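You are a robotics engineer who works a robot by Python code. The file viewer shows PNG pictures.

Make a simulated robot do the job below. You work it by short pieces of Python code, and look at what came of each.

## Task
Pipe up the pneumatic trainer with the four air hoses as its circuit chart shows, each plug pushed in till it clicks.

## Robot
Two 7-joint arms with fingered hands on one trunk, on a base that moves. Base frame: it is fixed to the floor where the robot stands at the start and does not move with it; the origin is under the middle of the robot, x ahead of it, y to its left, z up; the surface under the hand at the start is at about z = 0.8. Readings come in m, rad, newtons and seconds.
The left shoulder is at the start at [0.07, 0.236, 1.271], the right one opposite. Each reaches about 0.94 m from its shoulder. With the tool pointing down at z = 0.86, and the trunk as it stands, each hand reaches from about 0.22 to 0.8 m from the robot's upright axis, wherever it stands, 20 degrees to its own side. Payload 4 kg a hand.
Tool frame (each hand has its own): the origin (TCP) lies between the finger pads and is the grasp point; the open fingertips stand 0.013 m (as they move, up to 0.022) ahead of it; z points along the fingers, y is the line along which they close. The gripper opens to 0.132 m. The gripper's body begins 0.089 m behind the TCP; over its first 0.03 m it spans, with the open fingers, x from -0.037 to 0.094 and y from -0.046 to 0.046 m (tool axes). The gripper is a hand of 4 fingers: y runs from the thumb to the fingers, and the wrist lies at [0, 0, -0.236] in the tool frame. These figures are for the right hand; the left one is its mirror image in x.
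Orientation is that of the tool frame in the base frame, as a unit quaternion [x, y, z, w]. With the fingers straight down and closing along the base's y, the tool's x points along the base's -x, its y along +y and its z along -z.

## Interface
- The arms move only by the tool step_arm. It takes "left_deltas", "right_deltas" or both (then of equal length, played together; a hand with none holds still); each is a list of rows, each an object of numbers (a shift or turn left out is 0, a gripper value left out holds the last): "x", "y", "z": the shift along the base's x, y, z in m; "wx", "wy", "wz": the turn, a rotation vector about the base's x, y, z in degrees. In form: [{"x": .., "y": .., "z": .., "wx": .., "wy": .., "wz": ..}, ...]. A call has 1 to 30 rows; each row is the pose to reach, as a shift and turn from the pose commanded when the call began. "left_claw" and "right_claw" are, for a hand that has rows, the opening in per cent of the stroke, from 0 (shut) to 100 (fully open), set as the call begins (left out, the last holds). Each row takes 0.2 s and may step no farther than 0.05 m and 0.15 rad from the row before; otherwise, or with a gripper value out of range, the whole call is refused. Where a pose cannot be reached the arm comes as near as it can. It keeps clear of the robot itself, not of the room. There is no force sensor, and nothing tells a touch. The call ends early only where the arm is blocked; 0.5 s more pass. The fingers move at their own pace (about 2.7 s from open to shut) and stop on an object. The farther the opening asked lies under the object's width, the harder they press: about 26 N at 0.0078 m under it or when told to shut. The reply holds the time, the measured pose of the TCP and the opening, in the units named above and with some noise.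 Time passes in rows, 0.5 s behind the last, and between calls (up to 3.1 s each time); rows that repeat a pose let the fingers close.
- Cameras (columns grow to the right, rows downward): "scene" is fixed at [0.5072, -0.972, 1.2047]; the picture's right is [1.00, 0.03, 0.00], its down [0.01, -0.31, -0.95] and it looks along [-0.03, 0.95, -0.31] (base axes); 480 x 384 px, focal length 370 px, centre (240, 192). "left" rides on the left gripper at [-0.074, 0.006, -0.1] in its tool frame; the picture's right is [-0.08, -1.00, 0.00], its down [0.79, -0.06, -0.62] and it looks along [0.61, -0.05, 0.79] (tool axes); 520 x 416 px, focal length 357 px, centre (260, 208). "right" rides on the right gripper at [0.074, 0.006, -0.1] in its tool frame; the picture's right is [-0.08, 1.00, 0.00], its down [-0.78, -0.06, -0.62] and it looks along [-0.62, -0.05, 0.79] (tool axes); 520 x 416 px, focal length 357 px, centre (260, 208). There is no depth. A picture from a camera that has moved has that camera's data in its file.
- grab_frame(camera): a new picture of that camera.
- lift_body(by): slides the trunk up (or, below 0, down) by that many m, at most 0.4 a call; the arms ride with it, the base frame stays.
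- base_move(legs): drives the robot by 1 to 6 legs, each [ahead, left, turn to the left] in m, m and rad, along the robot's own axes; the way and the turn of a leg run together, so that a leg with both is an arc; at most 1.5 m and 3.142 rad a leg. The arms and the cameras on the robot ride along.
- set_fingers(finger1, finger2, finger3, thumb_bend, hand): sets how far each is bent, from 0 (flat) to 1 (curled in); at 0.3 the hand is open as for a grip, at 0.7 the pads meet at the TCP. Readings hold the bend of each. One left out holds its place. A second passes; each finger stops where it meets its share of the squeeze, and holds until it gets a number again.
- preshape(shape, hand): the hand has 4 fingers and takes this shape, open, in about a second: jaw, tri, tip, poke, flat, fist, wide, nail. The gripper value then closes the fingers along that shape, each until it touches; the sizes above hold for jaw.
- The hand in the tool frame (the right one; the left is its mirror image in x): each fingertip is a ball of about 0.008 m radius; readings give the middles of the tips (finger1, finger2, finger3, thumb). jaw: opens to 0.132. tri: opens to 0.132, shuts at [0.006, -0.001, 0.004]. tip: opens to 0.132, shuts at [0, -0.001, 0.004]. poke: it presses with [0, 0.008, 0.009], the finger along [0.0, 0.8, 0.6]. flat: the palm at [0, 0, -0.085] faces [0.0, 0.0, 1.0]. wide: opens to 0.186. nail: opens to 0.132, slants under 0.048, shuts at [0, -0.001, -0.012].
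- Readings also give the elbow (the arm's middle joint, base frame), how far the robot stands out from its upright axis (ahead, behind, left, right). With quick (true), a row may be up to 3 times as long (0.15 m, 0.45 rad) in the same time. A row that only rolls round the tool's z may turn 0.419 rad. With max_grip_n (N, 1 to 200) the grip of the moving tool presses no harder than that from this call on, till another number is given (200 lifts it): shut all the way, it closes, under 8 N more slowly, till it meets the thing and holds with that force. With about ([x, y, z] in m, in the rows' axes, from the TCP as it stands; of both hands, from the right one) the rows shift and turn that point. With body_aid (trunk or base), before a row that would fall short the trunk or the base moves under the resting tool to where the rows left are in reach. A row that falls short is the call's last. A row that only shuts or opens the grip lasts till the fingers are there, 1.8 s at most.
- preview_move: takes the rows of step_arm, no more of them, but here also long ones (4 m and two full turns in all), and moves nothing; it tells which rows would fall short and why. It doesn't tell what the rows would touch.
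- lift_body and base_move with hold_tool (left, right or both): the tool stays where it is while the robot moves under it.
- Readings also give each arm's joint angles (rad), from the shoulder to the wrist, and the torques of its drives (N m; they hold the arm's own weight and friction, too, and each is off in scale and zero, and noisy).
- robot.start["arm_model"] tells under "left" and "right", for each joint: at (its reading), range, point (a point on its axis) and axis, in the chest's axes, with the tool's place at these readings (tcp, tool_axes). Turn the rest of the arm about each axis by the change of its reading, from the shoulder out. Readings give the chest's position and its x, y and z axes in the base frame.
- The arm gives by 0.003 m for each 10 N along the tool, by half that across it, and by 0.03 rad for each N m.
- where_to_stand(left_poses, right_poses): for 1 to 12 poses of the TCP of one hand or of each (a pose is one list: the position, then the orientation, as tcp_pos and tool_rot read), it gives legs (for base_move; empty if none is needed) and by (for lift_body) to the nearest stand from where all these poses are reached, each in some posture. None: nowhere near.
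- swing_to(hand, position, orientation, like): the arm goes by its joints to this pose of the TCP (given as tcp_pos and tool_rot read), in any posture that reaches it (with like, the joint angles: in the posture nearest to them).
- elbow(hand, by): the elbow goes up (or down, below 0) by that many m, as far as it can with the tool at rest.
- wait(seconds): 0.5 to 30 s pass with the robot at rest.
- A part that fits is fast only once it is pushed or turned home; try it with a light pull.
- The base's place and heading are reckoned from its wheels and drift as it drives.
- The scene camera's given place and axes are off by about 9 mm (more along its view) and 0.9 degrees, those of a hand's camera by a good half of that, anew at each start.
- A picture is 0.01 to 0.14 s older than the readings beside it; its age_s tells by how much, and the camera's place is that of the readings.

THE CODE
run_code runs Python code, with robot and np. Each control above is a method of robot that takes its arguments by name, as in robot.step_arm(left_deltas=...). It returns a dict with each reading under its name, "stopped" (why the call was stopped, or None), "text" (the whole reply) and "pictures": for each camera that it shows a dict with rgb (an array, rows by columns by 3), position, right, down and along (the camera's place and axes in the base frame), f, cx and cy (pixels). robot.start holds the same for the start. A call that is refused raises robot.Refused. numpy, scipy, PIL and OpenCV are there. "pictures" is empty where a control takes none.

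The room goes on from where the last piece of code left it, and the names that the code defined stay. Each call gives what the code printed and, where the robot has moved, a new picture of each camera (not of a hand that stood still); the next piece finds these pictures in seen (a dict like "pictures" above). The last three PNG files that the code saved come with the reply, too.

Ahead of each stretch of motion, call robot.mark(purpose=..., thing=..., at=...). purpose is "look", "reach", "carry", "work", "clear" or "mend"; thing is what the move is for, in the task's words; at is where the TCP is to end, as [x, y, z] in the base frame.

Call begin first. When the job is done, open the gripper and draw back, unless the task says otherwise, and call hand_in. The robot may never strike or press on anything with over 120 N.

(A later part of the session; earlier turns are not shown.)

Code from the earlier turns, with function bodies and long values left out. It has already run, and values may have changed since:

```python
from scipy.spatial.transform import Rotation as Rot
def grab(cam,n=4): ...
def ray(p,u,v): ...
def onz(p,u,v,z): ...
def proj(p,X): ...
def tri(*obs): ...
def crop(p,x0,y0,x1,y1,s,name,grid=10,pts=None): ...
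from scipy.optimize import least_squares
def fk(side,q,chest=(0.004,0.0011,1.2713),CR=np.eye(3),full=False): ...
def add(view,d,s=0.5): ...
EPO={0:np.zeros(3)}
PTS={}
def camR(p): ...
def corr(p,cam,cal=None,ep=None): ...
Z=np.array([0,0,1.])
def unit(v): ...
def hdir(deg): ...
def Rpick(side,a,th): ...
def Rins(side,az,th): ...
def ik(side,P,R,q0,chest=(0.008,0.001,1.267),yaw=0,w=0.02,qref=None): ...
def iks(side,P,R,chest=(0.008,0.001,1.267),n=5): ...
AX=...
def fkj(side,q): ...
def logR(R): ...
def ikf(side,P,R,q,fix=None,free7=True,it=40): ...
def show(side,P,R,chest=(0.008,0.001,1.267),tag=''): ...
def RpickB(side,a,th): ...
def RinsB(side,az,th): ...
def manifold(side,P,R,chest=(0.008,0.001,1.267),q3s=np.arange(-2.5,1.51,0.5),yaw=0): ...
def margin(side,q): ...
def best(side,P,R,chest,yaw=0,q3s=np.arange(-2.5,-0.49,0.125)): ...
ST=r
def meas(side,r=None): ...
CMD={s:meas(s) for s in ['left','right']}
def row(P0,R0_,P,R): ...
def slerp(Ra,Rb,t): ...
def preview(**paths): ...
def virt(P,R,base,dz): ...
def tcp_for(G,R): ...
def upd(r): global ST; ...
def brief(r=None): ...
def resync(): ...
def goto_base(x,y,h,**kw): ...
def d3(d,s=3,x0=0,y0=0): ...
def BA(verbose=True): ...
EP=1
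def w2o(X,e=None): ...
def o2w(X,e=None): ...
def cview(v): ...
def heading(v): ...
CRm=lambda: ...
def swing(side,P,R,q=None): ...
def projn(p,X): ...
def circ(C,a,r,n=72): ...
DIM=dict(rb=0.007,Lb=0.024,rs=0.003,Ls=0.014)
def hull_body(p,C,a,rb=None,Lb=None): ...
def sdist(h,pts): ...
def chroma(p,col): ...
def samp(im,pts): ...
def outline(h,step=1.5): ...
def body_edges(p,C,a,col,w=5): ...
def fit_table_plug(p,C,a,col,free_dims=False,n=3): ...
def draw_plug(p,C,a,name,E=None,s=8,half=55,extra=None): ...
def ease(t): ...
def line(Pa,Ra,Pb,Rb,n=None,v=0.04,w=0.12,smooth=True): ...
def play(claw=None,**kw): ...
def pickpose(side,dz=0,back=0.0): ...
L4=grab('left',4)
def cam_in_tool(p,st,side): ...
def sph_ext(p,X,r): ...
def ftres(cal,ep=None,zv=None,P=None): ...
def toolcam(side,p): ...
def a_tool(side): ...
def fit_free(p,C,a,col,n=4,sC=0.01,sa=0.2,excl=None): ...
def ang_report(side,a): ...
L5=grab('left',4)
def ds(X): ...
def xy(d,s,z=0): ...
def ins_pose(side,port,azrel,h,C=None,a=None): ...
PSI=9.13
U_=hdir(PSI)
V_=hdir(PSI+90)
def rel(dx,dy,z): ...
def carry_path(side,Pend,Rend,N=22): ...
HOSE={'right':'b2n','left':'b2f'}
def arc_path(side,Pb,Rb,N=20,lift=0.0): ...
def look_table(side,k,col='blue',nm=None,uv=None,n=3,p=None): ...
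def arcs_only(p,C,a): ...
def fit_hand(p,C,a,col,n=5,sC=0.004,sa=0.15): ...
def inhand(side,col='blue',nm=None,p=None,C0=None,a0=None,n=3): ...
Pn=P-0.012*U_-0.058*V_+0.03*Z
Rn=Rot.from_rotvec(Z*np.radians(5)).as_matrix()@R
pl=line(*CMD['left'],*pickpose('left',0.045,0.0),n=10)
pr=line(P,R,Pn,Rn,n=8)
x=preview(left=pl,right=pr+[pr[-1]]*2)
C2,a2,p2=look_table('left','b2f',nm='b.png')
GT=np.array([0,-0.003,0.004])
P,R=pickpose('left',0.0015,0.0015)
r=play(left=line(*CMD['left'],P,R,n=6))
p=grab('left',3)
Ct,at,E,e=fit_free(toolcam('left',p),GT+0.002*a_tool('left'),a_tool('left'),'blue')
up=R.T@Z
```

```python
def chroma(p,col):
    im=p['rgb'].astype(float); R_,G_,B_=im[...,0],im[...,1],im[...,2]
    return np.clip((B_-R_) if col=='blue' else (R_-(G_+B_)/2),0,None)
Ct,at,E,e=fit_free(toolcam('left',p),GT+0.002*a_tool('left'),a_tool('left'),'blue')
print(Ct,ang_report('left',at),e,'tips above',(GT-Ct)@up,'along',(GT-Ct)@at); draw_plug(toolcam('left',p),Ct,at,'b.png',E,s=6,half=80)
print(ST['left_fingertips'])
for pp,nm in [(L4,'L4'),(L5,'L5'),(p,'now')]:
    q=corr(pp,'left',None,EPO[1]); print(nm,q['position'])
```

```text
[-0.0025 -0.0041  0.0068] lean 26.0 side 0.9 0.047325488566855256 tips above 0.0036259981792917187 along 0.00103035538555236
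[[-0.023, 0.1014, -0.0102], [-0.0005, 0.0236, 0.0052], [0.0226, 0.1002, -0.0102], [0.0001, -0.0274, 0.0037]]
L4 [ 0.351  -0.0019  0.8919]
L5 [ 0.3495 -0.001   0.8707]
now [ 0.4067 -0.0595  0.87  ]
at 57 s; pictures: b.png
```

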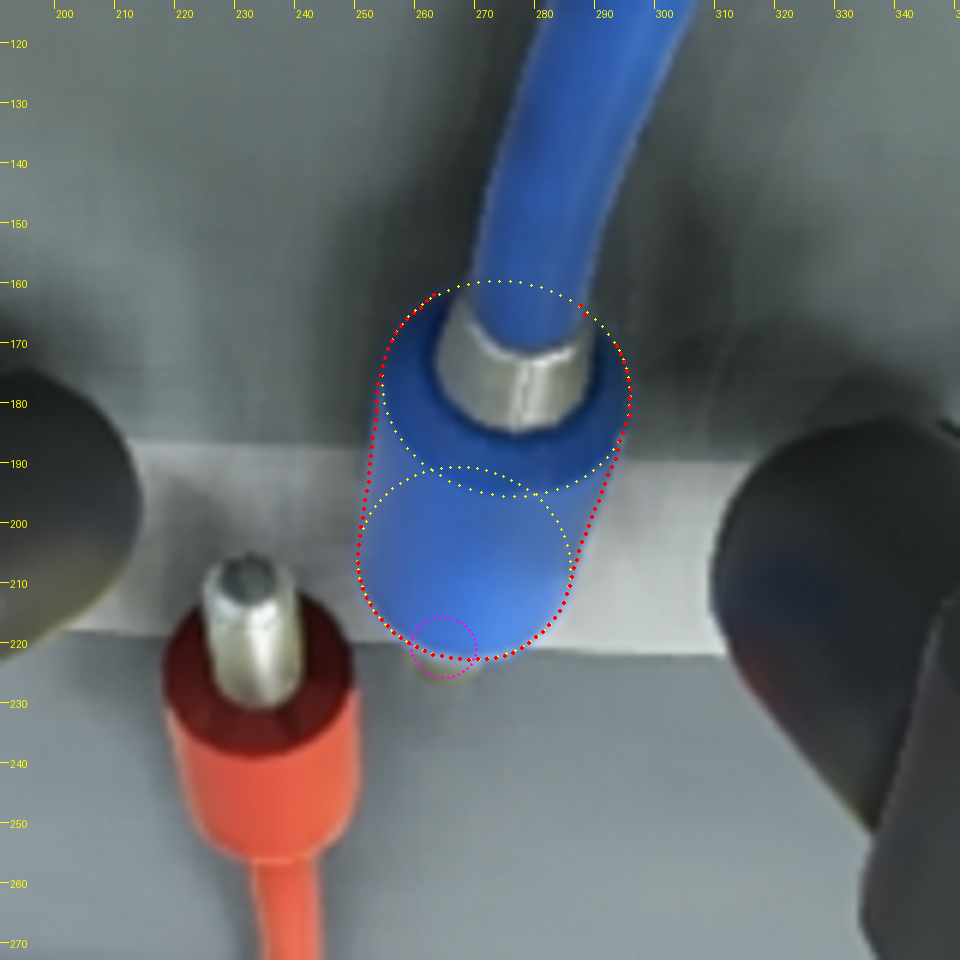

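```python
P,R=CMD['left']; P=P-0.002*AX['b2f']-0.0005*Z
r=play(claw={'left':0},left=[(P,R)]*7,max_grip_n=6); print(r['left_fingertips'],r['left_gripper_width'])
r=upd(robot.wait(seconds=0.5)) if r['left_gripper_width']>0.0125 else r
IHl=inhand('left',nm='a.png')
robot.mark(purpose='carry',thing='blue hose to A and OUT',at=(P+0.016*Z).tolist())
r=play(left=[(P+0.006*Z,R),(P+0.012*Z,R),(P+0.018*Z,R)]); brief(); print(r['left_fingertips'],r['left_bend'])
try: IHl=inhand('left',nm='b.png'); IHr=inhand('right')
except Exception as e: print(e)
```

```text
[[-0.0231, 0.0985, -0.0082], [0.0004, 0.0059, 0.0046], [0.0234, 0.0988, -0.009], [0.0009, -0.0199, 0.0041]] 0.0077
left C [-0.0014 -0.0068  0.007 ] lean 26.4 side -0.5 res 0.05 45 px [278.7 195.9] tip px [272.5 222.9]
t 60.2 base [-0.1199, -0.1556, 0.106] trunk [-0.934, 0.006]
left [0.3892 0.046  0.8306] err mm [-0.3 -0.7 -0. ] deg [ 0.28 -0.03 -0.1 ] w 0.0047 q [ 0.51  0.07 -0.69  0.98 -0.67 -1.59  1.23] elb [0.11 0.11 1.16]
right [ 0.4105 -0.3578  0.8579] err mm [ 0.5 -1.5 -1.2] deg [ 0.07  0.1  -0.11] w 0.0093 q [ 0.33  0.21 -0.38  1.28 -0.88 -1.71  1.2 ] elb [ 0.12 -0.43  1.14]
[[-0.0228, 0.0968, -0.0058], [0.0007, 0.0032, 0.0043], [0.0235, 0.0961, -0.0056], [0.0003, -0.0151, 0.0023]] [0.08, 0.72, 0.08, 0.66]
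left C [-0.0071 -0.0064  0.02  ] lean 28.1 side -3.0 res 0.28 45 px [278.2 163.2] tip px [274.7 192.3]
right C [-0.0008 -0.0042  0.0075] lean 20.9 side -3.3 res 0.04 47 px [250.5 190.8] tip px [252.1 222.5]
at 60 s; pictures: scene, left, a.png, b.png
```

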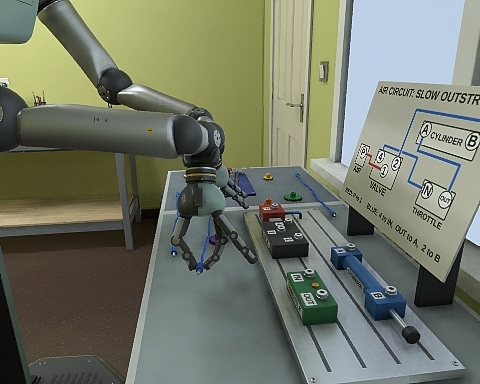

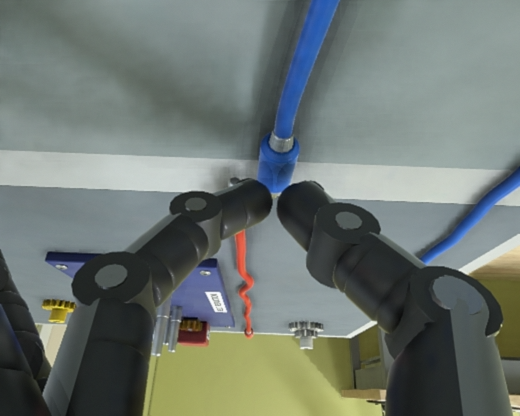

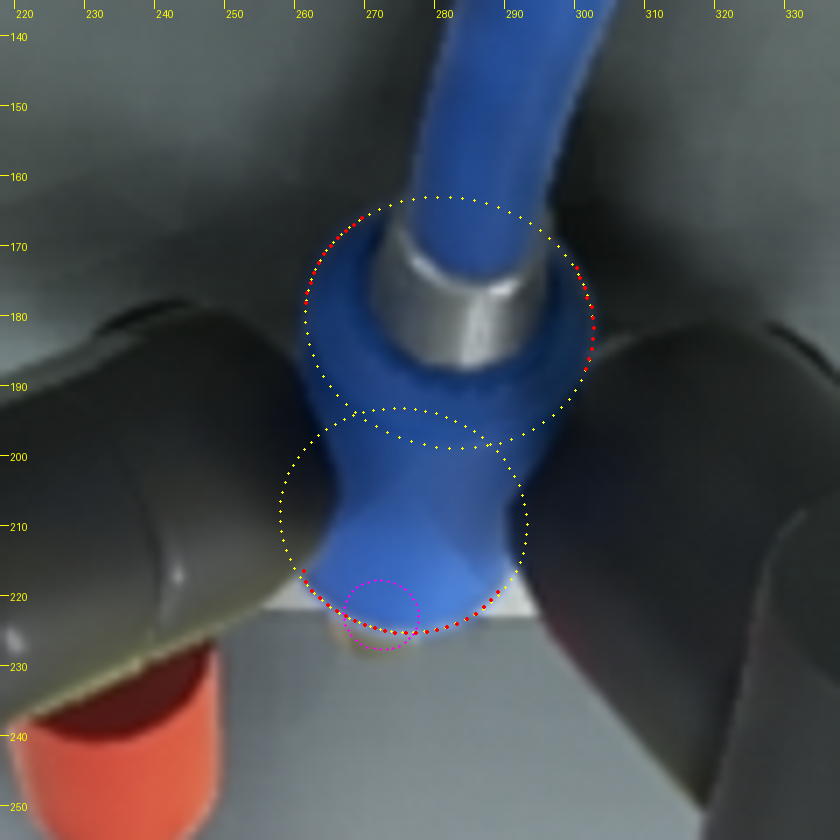

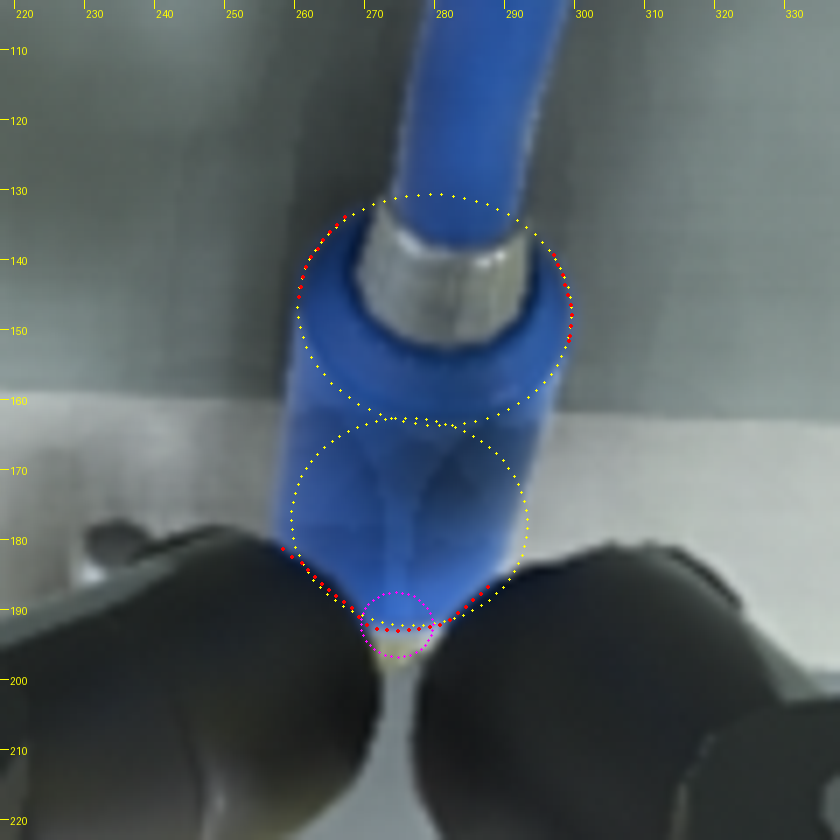

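```python
robot.mark(purpose='mend',thing='blue hose, left plug',at=[0.387,0.05,0.80])
r=upd(robot.preshape(shape='nail',hand='left')); print(r['left_fingertips'])
C2,a2,p2=look_table('left','b2f',nm='b.png'); PTS['b2f']=C2;AX['b2f']=a2
GN=np.array([0,-0.002,-0.0115])
def pickpose(side,dz=0,back=0.0,th=0,G=None):
    k=HOSE[side]; R=Rpick(side,Rot.from_rotvec([0,0,-EPO[EP][2]]).apply(AX[k]),th); G=GN if G is None else G
    return w2o(PTS[k]-AX[k]*back)-R@G+dz*Z,R
P,R=pickpose('left',0.028,0.001); print(P-CMD['left'][0])
pl=line(*CMD['left'],P,R,n=9); print(preview(left=pl)['text'])
r=play(claw={'left':20},left=pl); brief(); print(r['left_fingertips'])
```

```text
[[-0.0226, 0.1019, -0.0124], [-0.0002, 0.0693, 0.0068], [0.0228, 0.1023, -0.0117], [-0.0001, -0.0703, 0.0061]]
b2f [0.3838 0.0506 0.808 ] ds [ 0.3869 -0.0109  0.808 ] head 96.0 res 0.16 n 90/91
[-0.0034  0.0034 -0.0061]
every row is in reach
left fingertips at the last pose, as now bent (base frame): [[0.49, 0.038, 0.836], [0.455, 0.057, 0.817], [0.485, 0.083, 0.836], [0.315, 0.043, 0.818]]
t 63.5 base [-0.1199, -0.1556, 0.106] trunk [-0.934, 0.006]
left [0.3859 0.0493 0.8246] err mm [-0.1 -0.7  0.1] deg [0.15 0.17 0.01] w 0.0301 q [ 0.33  0.08 -0.2   1.15 -0.91 -1.4   1.07] elb [0.06 0.12 1.13]
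right [ 0.4107 -0.3574  0.8577] err mm [ 0.7 -1.1 -1.4] deg [ 0.07  0.1  -0.11] w 0.0104 q [ 0.33  0.21 -0.38  1.27 -0.88 -1.71  1.2 ] elb [ 0.12 -0.43  1.14]
[[-0.0226, 0.1019, -0.0124], [-0.0002, 0.0217, -0.0115], [0.0228, 0.1023, -0.0117], [0.0001, -0.0268, -0.013]]
at 63 s; pictures: scene, left, b.png
```

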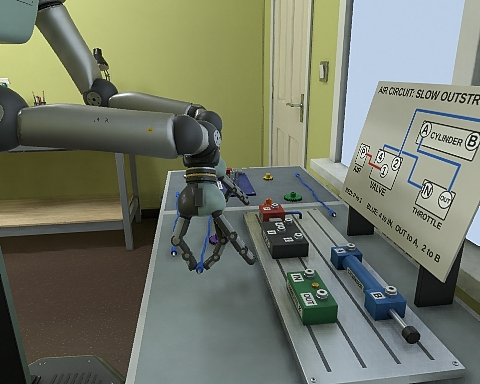

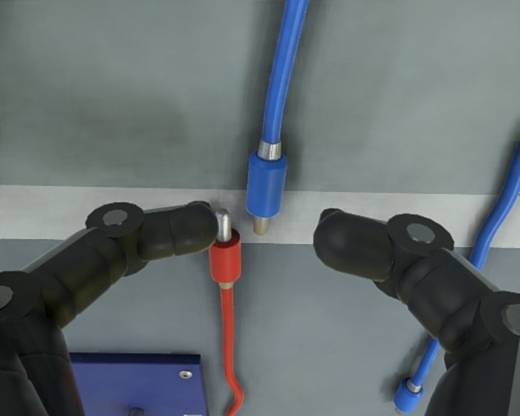

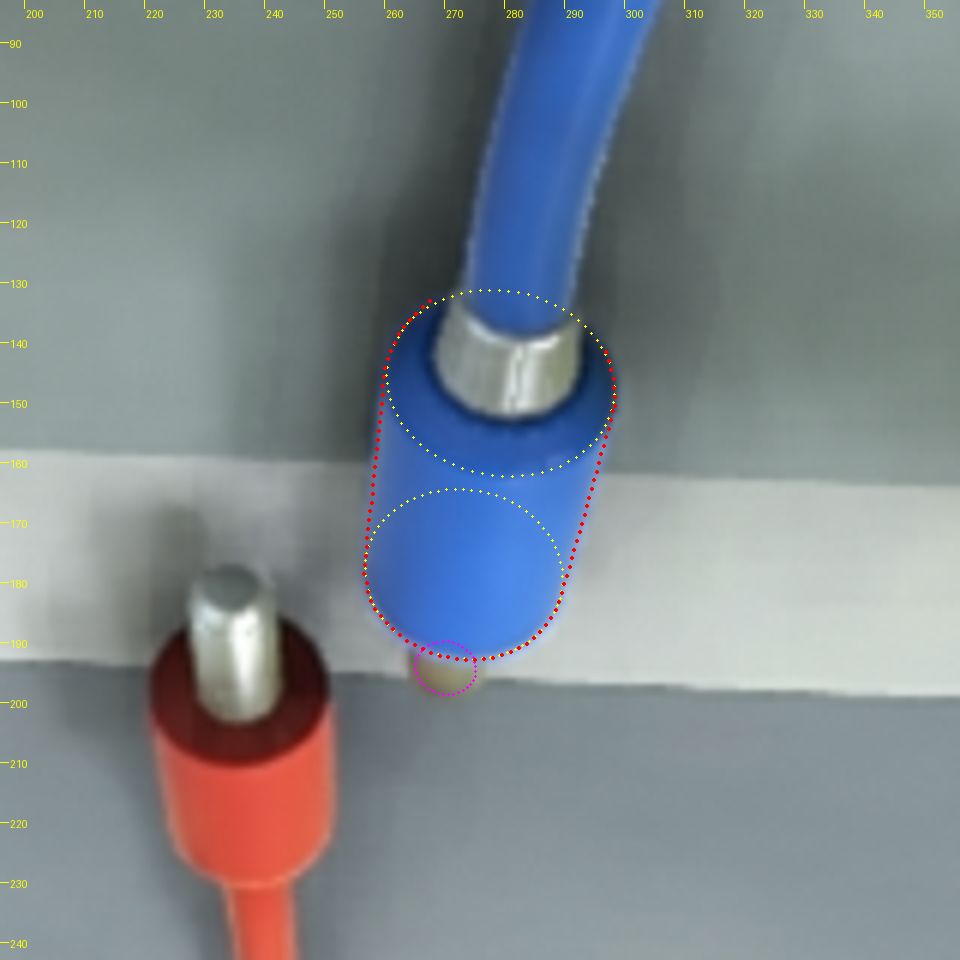

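```python
def a_of(side,th): t=np.radians(th); return np.array([(-1 if side=='right' else 1)*np.cos(t),0,np.sin(t)])
p=grab('left',3); Ct,at,E,e=fit_free(toolcam('left',p),GN+[0.001,0,0.028],a_of('left',0),'blue'); print(Ct,ang_report('left',at),e)
P,R=CMD['left']; tgt=GN+0.0015*a_of('left',0)+np.array([0,0,0.0005]); Pn=P+R@(Ct-tgt); print(Pn-P)
r=play(left=line(P,R,Pn,R,n=5)); brief(); print(r['left_fingertips'])
p=grab('left',3); Ct,at,E,e=fit_free(toolcam('left',p),tgt,a_of('left',0),'blue'); print(Ct,ang_report('left',at),e); draw_plug(toolcam('left',p),Ct,at,'a.png',E,s=6,half=80)
r=play(claw={'left':4},left=[(Pn,R)]*6,max_grip_n=6); print(r['left_fingertips'],r['left_gripper_width'],r['left_bend'])
IHl=inhand('left',nm='b.png',C0=Ct,a0=at)
robot.mark(purpose='carry',thing='blue hose to A and OUT',at=(Pn+0.018*Z).tolist())
r=play(left=[(Pn+0.006*Z,R),(Pn+0.012*Z,R),(Pn+0.018*Z,R)]); brief(); print(r['left_fingertips'],r['left_bend'])
try: IHl=inhand('left',nm='c.png',C0=IHl[0],a0=IHl[1]); IHr=inhand('right')
except Exception as e: print(e)
```

```text
[-0.0001 -0.0023  0.0159] lean 1.5 side 0.4 0.05475609826086725
[-0.0002 -0.0016 -0.0269]
t 65.0 base [-0.1199, -0.1556, 0.106] trunk [-0.934, 0.006]
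left [0.3857 0.049  0.7969] err mm [-0.2  0.5 -0.7] deg [0.15 0.17 0.01] w 0.0267 q [ 0.36  0.11 -0.3   1.06 -0.81 -1.29  1.04] elb [0.07 0.13 1.14]
right [ 0.4107 -0.3573  0.8577] err mm [ 0.7 -1.  -1.4] deg [ 0.07  0.1  -0.11] w 0.0104 q [ 0.33  0.21 -0.38  1.27 -0.88 -1.71  1.2 ] elb [ 0.12 -0.43  1.14]
[[-0.0226, 0.1019, -0.0124], [-0.0002, 0.0217, -0.0115], [0.0227, 0.1027, -0.0121], [0.0001, -0.0231, -0.0125]]
[ 0.0012 -0.0027 -0.0108] lean 1.4 side 0.3 0.03536221861611466
[[-0.023, 0.0935, -0.0031], [0.0002, 0.0111, -0.011], [0.0227, 0.0928, -0.0046], [0.0001, -0.015, -0.013]] 0.0092 [0.1, 0.73, 0.11, 0.56]
left C [ 0.0004 -0.0017 -0.0119] lean 2.5 side 1.0 res 0.07 52 px [264.6 234.3] tip px [257.6 282.2]
t 68.3 base [-0.1199, -0.1556, 0.106] trunk [-0.934, 0.006]
left [0.385  0.0483 0.8166] err mm [-0.9 -0.2  1. ] deg [0.24 0.09 0.09] w 0.0091 q [ 0.34  0.09 -0.23  1.13 -0.87 -1.36  1.06] elb [0.06 0.13 1.14]
right [ 0.4106 -0.3573  0.8578] err mm [ 0.6 -1.  -1.3] deg [ 0.07  0.1  -0.11] w 0.0084 q [ 0.33  0.21 -0.38  1.28 -0.88 -1.71  1.2 ] elb [ 0.12 -0.43  1.14]
[[-0.0229, 0.0889, -0.0014], [0.0002, 0.0111, -0.011], [0.0224, 0.0781, 0.0039], [-0.0001, -0.016, -0.0129]] [0.14, 0.73, 0.26, 0.56]
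left C [ 0.0009 -0.0018 -0.0113] lean 0.3 side 1.2 res 0.12 51 px [264.7 234.2] tip px [257.4 283.8]
right C [-0.0008 -0.0044  0.0076] lean 18.6 side -3.0 res 0.04 45 px [249.7 190.6] tip px [251.8 224.3]
at 69 s; pictures: scene, left, a.png, b.png, c.png
```

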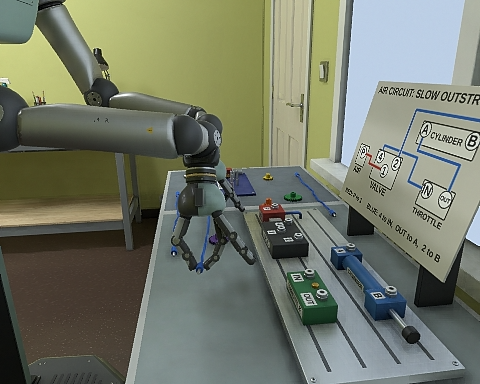

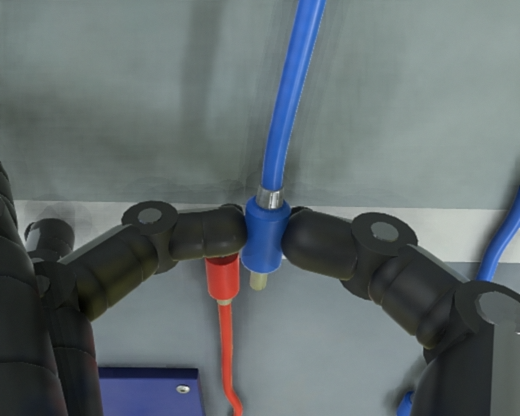

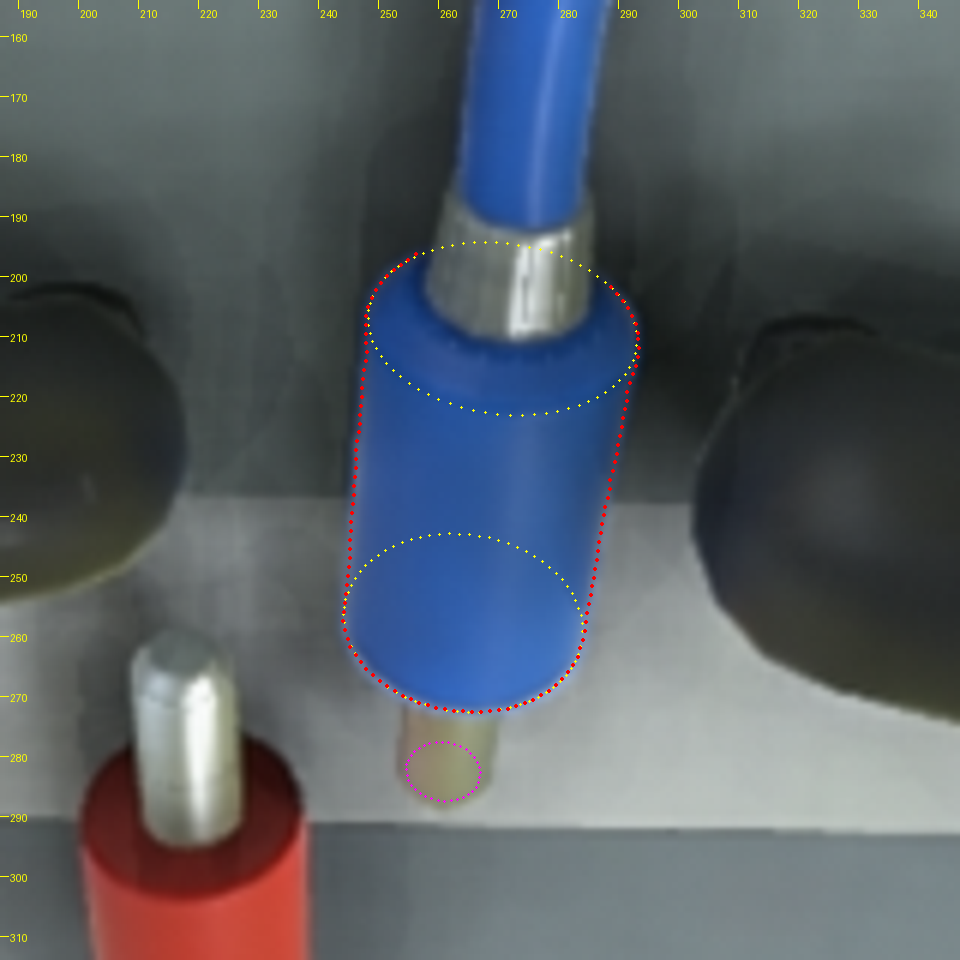

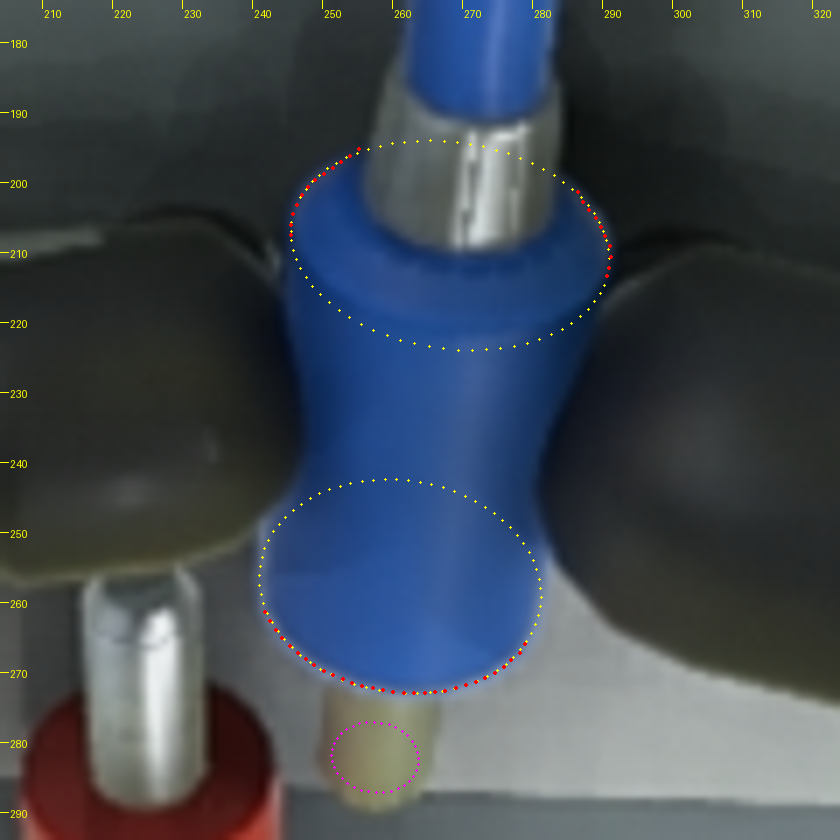

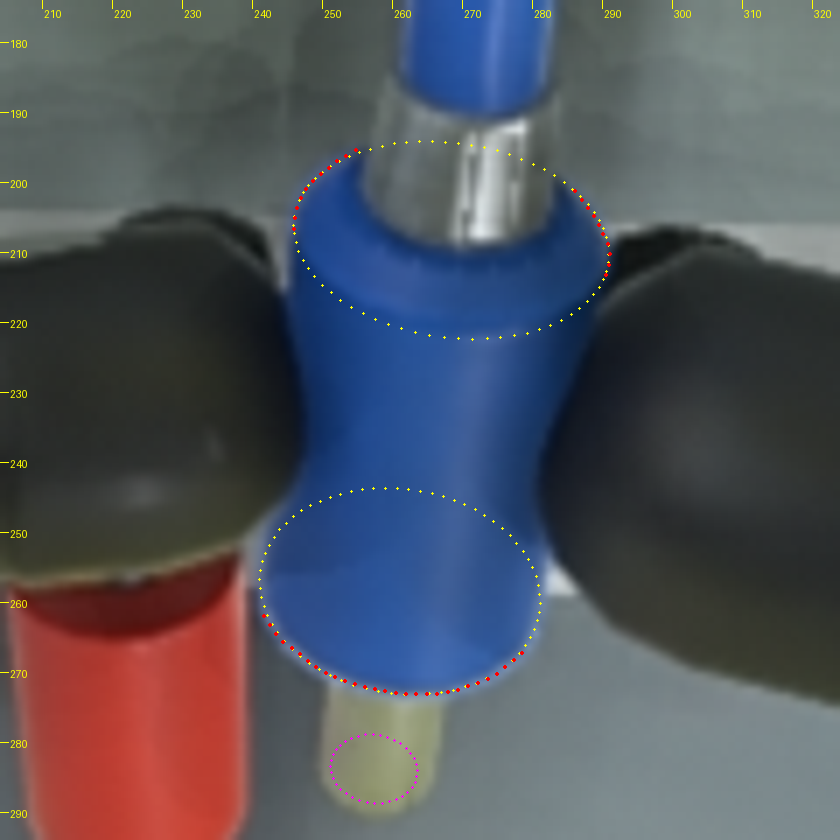

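```python
DIM['Ls']=0.0145
def Rhand(side,az,pitch): return Rins(side,az,pitch)   # pitch: fingers below the horizontal
GC={'left':IHl[0],'right':IHr[0]}
def gpose(side): P,R=CMD[side]; return P+R@GC[side],R
def gpath(side,Gend,Rend,N,zlead=1.0,lag=0.0):
    G0,R0_=gpose(side); out=[]
    for i in range(1,N+1):
        t=i/N; rho=0.35*t+0.65*ease(t); zf=min(1,t*zlead); zf=0.35*zf+0.65*ease(zf); hf=(1-lag)*rho+lag*rho**2
        R=slerp(R0_,Rend,rho); out.append((G0+(Gend-G0)*np.array([hf,hf,zf])-R@GC[side],R))
    return out
paths={'left':gpath('left',xy(0.385,-0.115,0.92),Rhand('left',PSI-70,30),14,1.2,0.6),'right':gpath('right',xy(0.345,-0.325,0.92),Rhand('right',PSI+65,25),14,1.2,0.6)}
x=preview(**paths); print(x['text'])
if 'every row' in x['text']:
    robot.mark(purpose='carry',thing='blue hose to A and OUT',at=paths['right'][-1][0].tolist())
    r=play(**paths); brief()
    try: IHl=inhand('left',nm='a.png',C0=IHl[0],a0=IHl[1]); IHr=inhand('right',nm='b.png',C0=IHr[0],a0=IHr[1])
    except Exception as e: print(e)
```

```text
right hand would fall short: row 8, 10, 11, 12, 13, 14 (row 8: the arm would meet the robot's body; short by 0.011 m and 0.157 rad; another posture of the arm reaches the last pose; with body_aid the robot looks for a place from which the rows are in reach)
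left fingertips at the last pose, as now bent (base frame): [[0.488, -0.027, 0.935], [0.41, -0.047, 0.921], [0.469, -0.016, 0.893], [0.385, -0.059, 0.922]]
right fingertips at the last pose, as now bent (base frame): [[0.487, -0.294, 0.947], [0.405, -0.272, 0.922], [0.479, -0.311, 0.904], [0.378, -0.265, 0.922]]
at 69 s; pictures: scene
```

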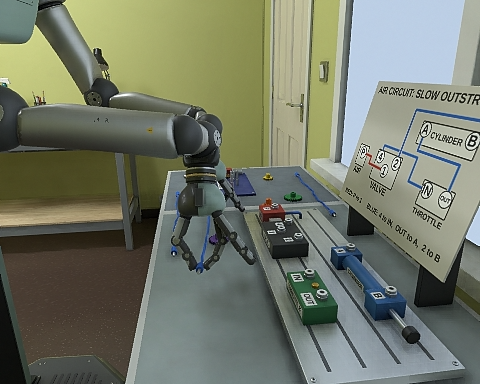

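```python
for az,s_,d_ in [(55,-0.345,0.345),(45,-0.325,0.345),(45,-0.345,0.36),(35,-0.325,0.345)]:
    pr=gpath('right',xy(d_,s_,0.92),Rhand('right',PSI+az,25),14,1.2,0.6)
    print(az,s_,preview(right=pr)['text'].split('\n')[0])
```

```text
55 -0.345 right hand would fall short: row 7, 8, 9, 10, 11, 12, 13, 14 (row 7: the arm would meet the robot's body; short by 0.009 m and 0.14 rad; another posture of the arm reaches the last pose; with body_aid the robot looks for a place from which the rows are in reach)
45 -0.325 right hand would fall short: row 8, 9, 10, 11, 12, 13, 14 (row 8: the arm would meet the robot's body; short by 0.013 m and 0.209 rad; another posture of the arm reaches the last pose; with body_aid the robot looks for a place from which the rows are in reach)
45 -0.345 right hand would fall short: row 8, 9, 10, 11, 12, 13, 14 (row 8: the arm would meet the robot's body; short by 0.009 m and 0.175 rad; another posture of the arm reaches the last pose; with body_aid the robot looks for a place from which the rows are in reach)
35 -0.325 every row is in reach
at 69 s; pictures: scene
```

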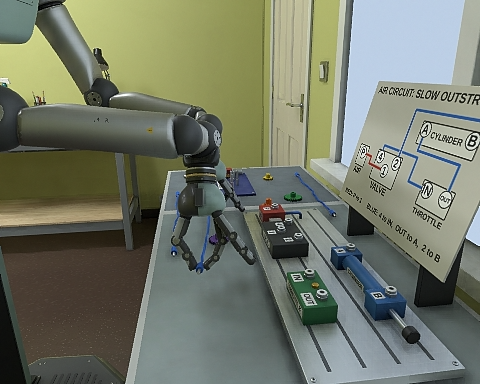

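```python
Gr,Rr=gpose('right'); Gl,Rl=gpose('left'); print(Gr,Gl,np.linalg.norm(Gr-Gl))
dirn=hdir(94.0)
Gl2=Gr+dirn*0.416
paths={'left':gpath('left',Gl2,Rpick('left',hdir(95),33),8),'right':gpath('right',Gr,Rpick('right',hdir(-86),32),8)}
x=preview(**paths); print(x['text'])
if 'every row' in x['text']:
    robot.mark(purpose='work',thing='blue hose, set the plugs in the pinch',at=paths['left'][-1][0].tolist())
    r=play(**paths); brief(); print(r['left_fingertips'],r['right_fingertips'])
    pl=grab('left',2)
    for th in [5,15,25]:
        try: X=inhand('left',p=pl,C0=IHl[0],a0=a_of('left',th),nm='a.png' if th==15 else None)
        except Exception as e: print(e)
    IHr=inhand('right',nm='b.png',C0=IHr[0],a0=a_of('right',22))
```

```text
[ 0.4059 -0.3605  0.8526] [0.384  0.0492 0.8269] 0.4110503677676263
every row is in reach
left fingertips at the last pose, as now bent (base frame): [[0.468, 0.048, 0.831], [0.39, 0.055, 0.852], [0.454, 0.088, 0.852], [0.363, 0.051, 0.853]]
right fingertips at the last pose, as now bent (base frame): [[0.502, -0.327, 0.851], [0.419, -0.358, 0.854], [0.502, -0.367, 0.873], [0.392, -0.359, 0.855]]
t 70.7 base [-0.1199, -0.1556, 0.106] trunk [-0.934, 0.006]
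left [0.3796 0.0596 0.8437] err mm [ 1.4 -0.4  1.1] deg [ 0.08 -0.18  0.19] w 0.0091 q [ 0.5   0.08 -0.76  1.01 -0.62 -1.71  1.22] elb [0.11 0.11 1.16]
right [ 0.4093 -0.3554  0.8594] err mm [-0.7  0.1  0.8] deg [ 0.21 -0.11 -0.  ] w 0.0084 q [ 0.38  0.22 -0.53  1.22 -0.82 -1.75  1.26] elb [ 0.13 -0.42  1.15]
[[-0.0229, 0.0889, -0.0014], [0.0003, 0.01, -0.0107], [0.0224, 0.0781, 0.0039], [0.0, -0.0146, -0.0127]] [[0.0233, 0.0939, -0.0045], [-0.0002, 0.0094, 0.0047], [-0.0234, 0.0913, -0.0028], [0.0, -0.0186, 0.0045]]
left C [-0.0016 -0.0023 -0.0094] lean 23.3 side -1.0 res 0.15 56 px [266.8 224.7] tip px [262.1 253.9]
left C [-0.0016 -0.0023 -0.0095] lean 23.4 side -1.0 res 0.12 56 px [266.8 224.7] tip px [262.1 253.9]
left C [-0.0017 -0.0023 -0.0096] lean 23.5 side -1.0 res 0.10 56 px [266.8 224.7] tip px [262.1 253.8]
right C [-0.0006 -0.0045  0.0083] lean 24.6 side -2.8 res 0.05 48 px [249.5 188.8] tip px [251.7 218.4]
at 71 s; pictures: scene, right, left, a.png, b.png
```

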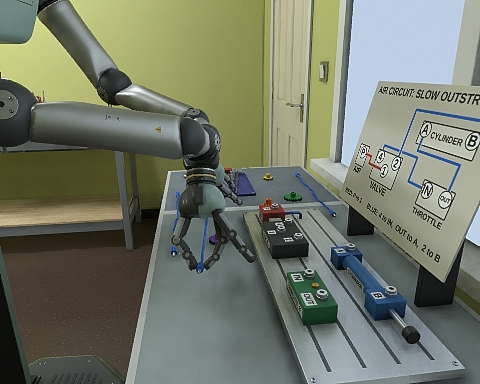

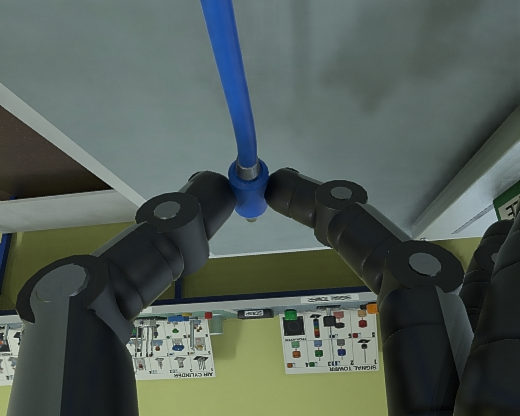

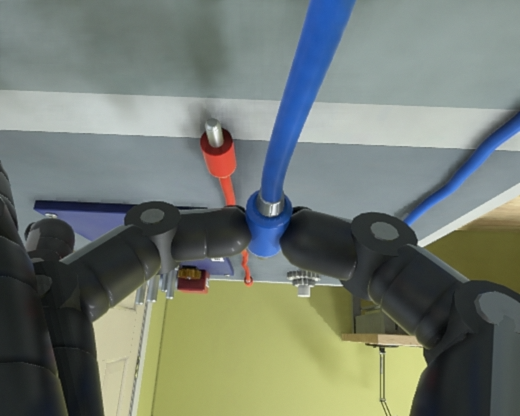

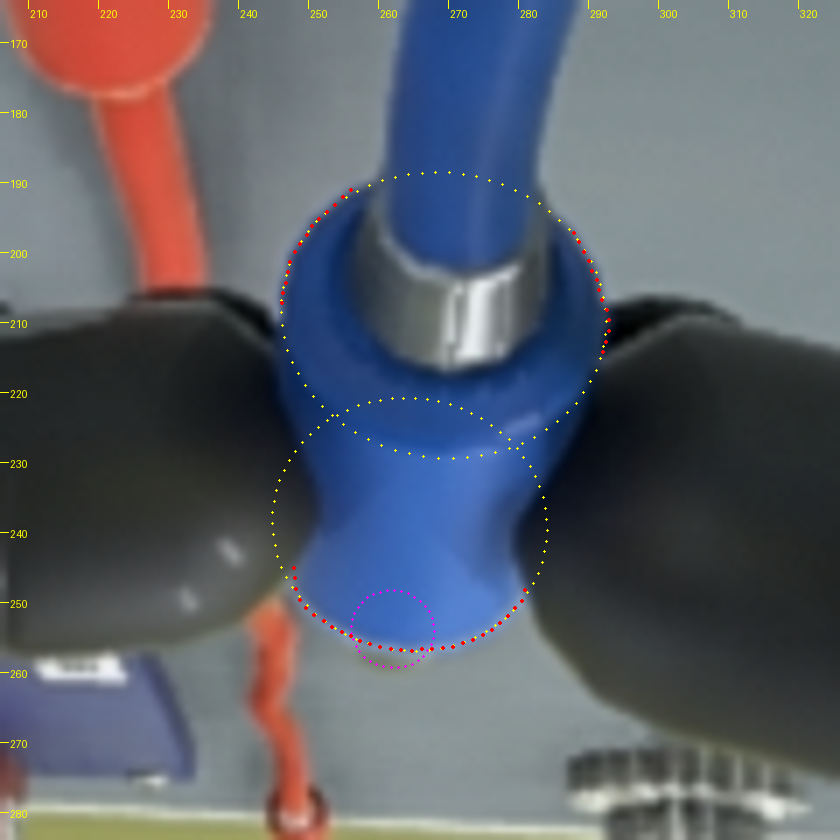

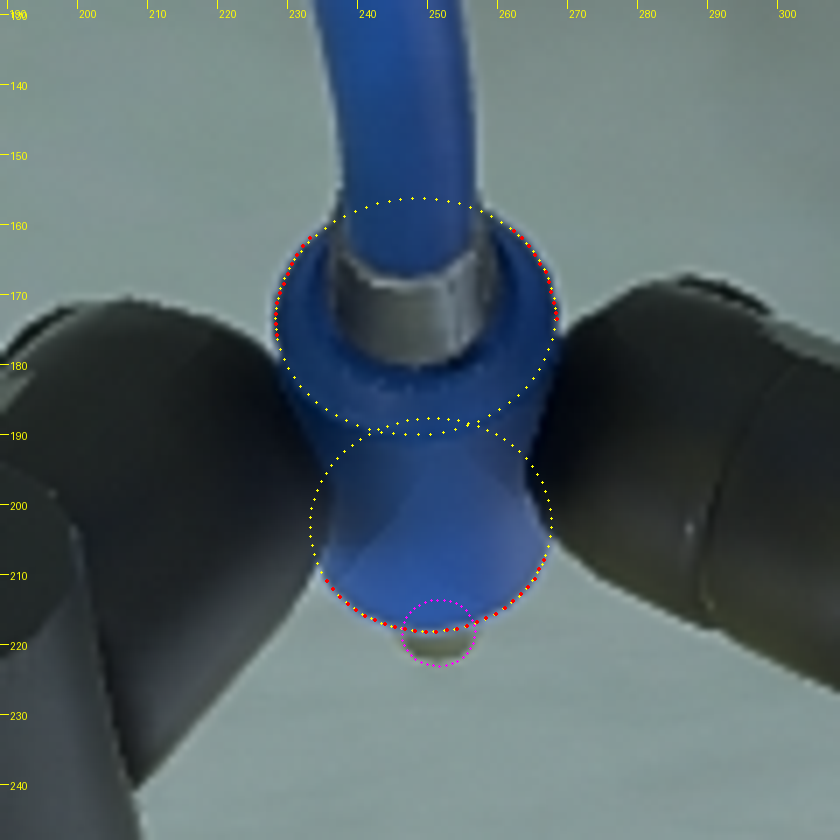

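```python
IHl=X; GC={'left':np.array([0,-0.0023,-0.0105]),'right':np.array([0,-0.0045,0.0065])}
Gr,Rr=gpose('right'); Gl,Rl=gpose('left'); mid=(Gr+Gl)/2; dv=(Gl-Gr); L0_=np.linalg.norm(dv); dv/=L0_; print(L0_,mid)
from scipy.special import ellipk,ellipe
def chordf(al):
    m=np.sin(np.radians(max(al,0))/2)**2; return 2*ellipe(m)/ellipk(m)-1
def turn_rows(phis,off=12,midf=lambda ph:mid):
    out={'left':[],'right':[]}
    for ph in phis:
        c=L0_*chordf(ph-off)
        for side,sg,th0,hd in [('left',1,33,95),('right',-1,32,-86)]:
            R=Rpick(side,hdir(hd),th0-ph); out[side].append((midf(ph)+sg*dv*c/2-R@GC[side],R))
    return out
paths=turn_rows([4,10,16,22,28,33,36])
x=preview(**paths); print(x['text'].split('\n')[0])
robot.mark(purpose='carry',thing='blue hose to A and OUT',at=paths['right'][-1][0].tolist())
r=play(**paths); brief()
def both(cl=None,col='blue',nm=('a.png','b.png')):
    global IHl,IHr
    out={}
    for side,n_ in zip(['left','right'],nm):
        prev=IHl if side=='left' else IHr; p=grab(side,2); q=toolcam(side,p); b=None
        for th in [-20,-5,10,25,40]:
            try: C,a,E,e=fit_hand(q,prev[0],a_of(side,th),col,sa=0.4)
            except Exception as ex: continue
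            sc=(np.abs(sdist(hull_body(q,C,a),E))<0.35).sum()
            if b is None or sc>b[0]: b=(sc,C,a,E,e)
        if b is None: print(side,'no plug'); continue
        sc,C,a,E,e=b; print(side,'C',C,ang_report(side,a),'res %.2f'%e,sc,len(E),'px',proj(q,C).round(1),'axis base',(CMD[side][1]@a).round(3))
        if n_: draw_plug(q,C,a,n_,E,s=6,half=60)
        if side=='left': IHl=(C,a,p)
        else: IHr=(C,a,p)
both()
```

```text
0.4143925029727382 [ 0.3911 -0.1526  0.8523]
every row is in reach
t 72.7 base [-0.1199, -0.1556, 0.106] trunk [-0.934, 0.006]
left [0.3788 0.0439 0.8407] err mm [-0.5 -0.9 -0.3] deg [-0.16  0.05  0.1 ] w 0.0087 q [ 0.28  0.01 -0.05  1.24 -0.96 -1.47  1.  ] elb [0.05 0.1  1.13]
right [ 0.4103 -0.3507  0.8593] err mm [ 0.7 -0.3 -0.2] deg [ 0.3  -0.05  0.13] w 0.0001 q [ 0.26 -0.    0.32  1.32 -1.21 -1.58  0.93] elb [ 0.09 -0.38  1.13]
left C [-0.0002 -0.0029 -0.0058] lean -0.3 side -0.1 res 0.05 46 48 px [268.1 220.9] axis base [-0.089  0.995 -0.048]
right C [ 0.0031 -0.0051  0.0101] lean 9.7 side -3.5 res 0.07 9 9 px [247.  177.9] axis base [ 0.007 -0.972 -0.237]
at 73 s; pictures: scene, right, left, a.png, b.png
```

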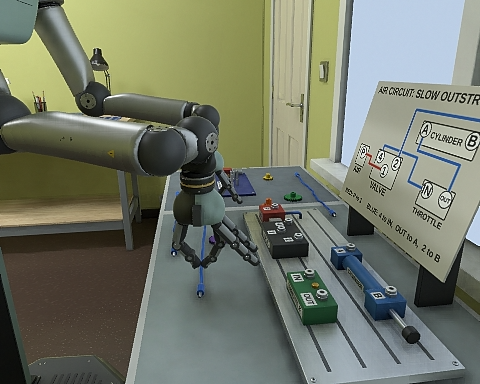

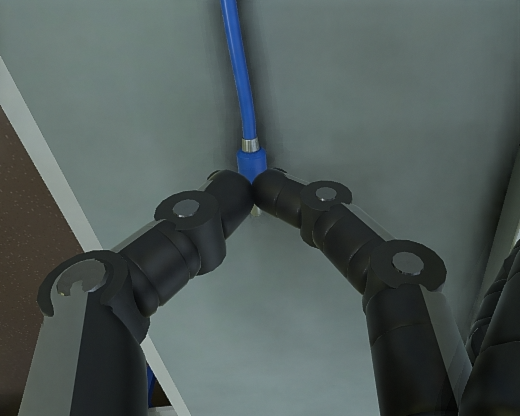

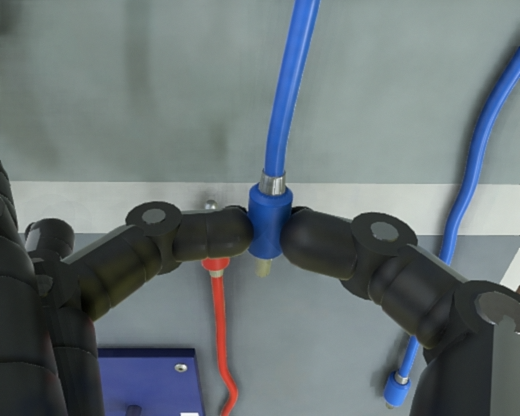

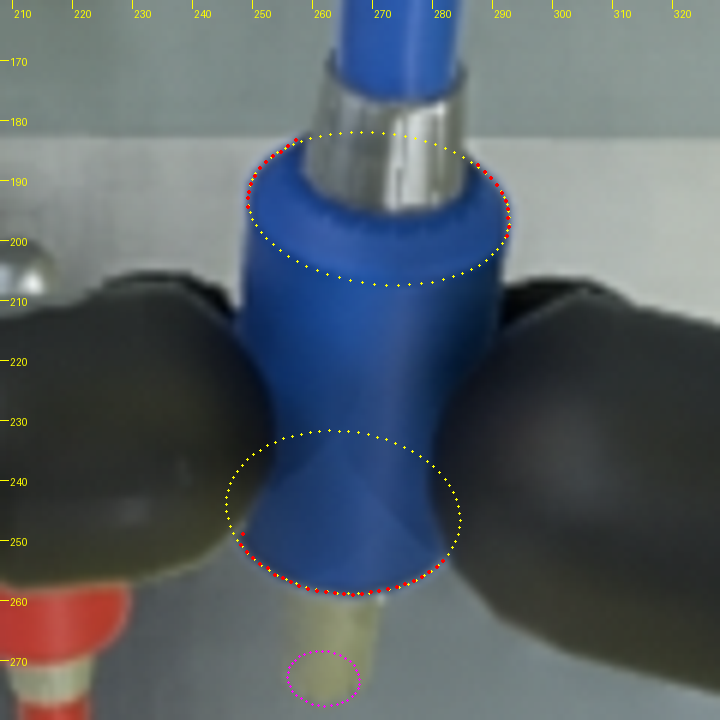

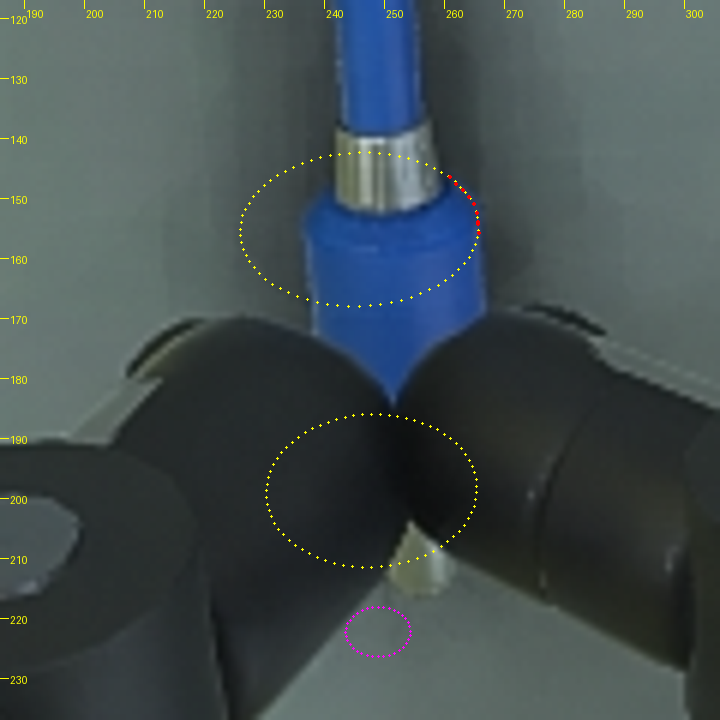

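```python
vR,vL=cview('R6'),cview('L6')
cor={'vBL':((604,134),(893,330)),'vBR':((980,160),(1240,245)),'vFR':((959,344),(1371,422)),'vFL':((545,305),(1003,532)),'aBL':((287,121),(530,434)),'aBR':((438,129),(723,385)),'aFR':((390,255),(793,548)),'sBL':((511,188),(836,418)),'sFL':((487,250),(874,495))}
for k,(a_,b_) in cor.items():
    X_,e=tri((vR,a_[0]/3,a_[1]/3),(vL,b_[0]/3,b_[1]/3)); print(k,ds(X_),round(e[0],4))
v1=cview('R1'); v0=cview('S0')
for k,uv in {'tBR':(155,371),'tBL':(327,329),'tFL':(283,235),'tFR':(99,277),'ABR':(484,482),'ABL':(541,468),'AFL':(509,404),'AFR':(452,417),'BBR':(245,532),'BBL':(303,520),'BFR':(208,467)}.items(): print(k,ds(onz(v1,uv[0]/3,uv[1]/3,0.849)))
print('knob',ds(tri((v1,219/3,322/3),(v0,315.3,284.3))[0]),'rodknob',ds(tri((v1,152/3,503/3),(v0,411,334.7))[0]))
# hose shape near the left plug
def hose_line(q,col,rows_,dia):
    im=chroma(q,col); out=[]
    for v in rows_:
        pr=im[v].copy(); pr[:200]=0; pr[380:]=0; j=pr.argmax(); h=pr[j]*0.45; a=j;b=j
        while pr[a]>h: a-=1
        while pr[b]>h: b+=1
        u0=a+(h-pr[a])/(pr[a+1]-pr[a]); u1=b-(h-pr[b])/(pr[b-1]-pr[b]); w=u1-u0; u=(u0+u1)/2+0.5
        z=dia*q['f']/w; out.append((v,w,q['position']+z*(q['along']+q['right']*(u-q['cx'])/q['f']+q['down']*(v+0.5-q['cy'])/q['f'])))
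    return out
for v,w,X_ in hose_line(corr(L5,'left',None,EPO[1]),'blue',[3,40,80,120,160],0.006): print('L5',v,round(w,1),X_)
for v,w,X_ in hose_line(toolcam('left',IHl[2]),'blue',[3,30,60,90,120,150,165],0.006): print('now',v,round(w,1),X_)
S9=grab('scene',4); crop(S9,160,170,280,310,8,'a.png')
```

```text
vBL [ 0.5789 -0.2202  0.8489] 0.0001
vBR [ 0.5787 -0.348   0.8493] 0.0003
vFR [ 0.5023 -0.3489  0.8479] 0.0003
vFL [ 0.5016 -0.2205  0.8488] 0.0001
aBL [ 0.5736 -0.1048  0.849 ] 0.0001
aBR [ 0.5729 -0.1624  0.8508] 0.0003
aFR [ 0.5164 -0.163   0.8478] 0.0007
sBL [ 0.5556 -0.1922  0.8442] 0.0002
sFL [ 0.5268 -0.1923  0.8442] 0.0001
tBR [ 0.5573 -0.5685  0.849 ]
tBL [ 0.5572 -0.4605  0.849 ]
tFL [ 0.5041 -0.458   0.849 ]
tFR [ 0.5015 -0.5663  0.849 ]
ABR [ 0.6702 -0.414   0.849 ]
ABL [ 0.6691 -0.3761  0.849 ]
AFL [ 0.6242 -0.3788  0.849 ]
AFR [ 0.6242 -0.4149  0.849 ]
BBR [ 0.6688 -0.5765  0.849 ]
BBL [ 0.6692 -0.5362  0.849 ]
BFR [ 0.6208 -0.5734  0.849 ]
knob [ 0.5382 -0.5139  0.8542] rodknob [ 0.6428 -0.6331  0.8347]
L5 3 30.8 [0.3366 0.0415 0.8034]
L5 40 27.7 [0.336  0.0501 0.803 ]
L5 80 24.4 [0.3353 0.0615 0.8029]
L5 120 21.9 [0.3344 0.0738 0.805 ]
L5 160 18.9 [0.3327 0.0919 0.8058]
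now 3 25.6 [-0.0628 -0.0063 -0.0007]
now 30 25.1 [-0.0573 -0.0055 -0.0029]
now 60 23.9 [-0.0504 -0.0048 -0.0027]
now 90 22.6 [-0.0424 -0.0041 -0.002 ]
now 120 21.5 [-0.0341 -0.0033 -0.0026]
now 150 20.1 [-0.024  -0.0031 -0.0014]
now 165 19.7 [-0.0193 -0.0031 -0.0023]
at 73 s; pictures: a.png
```

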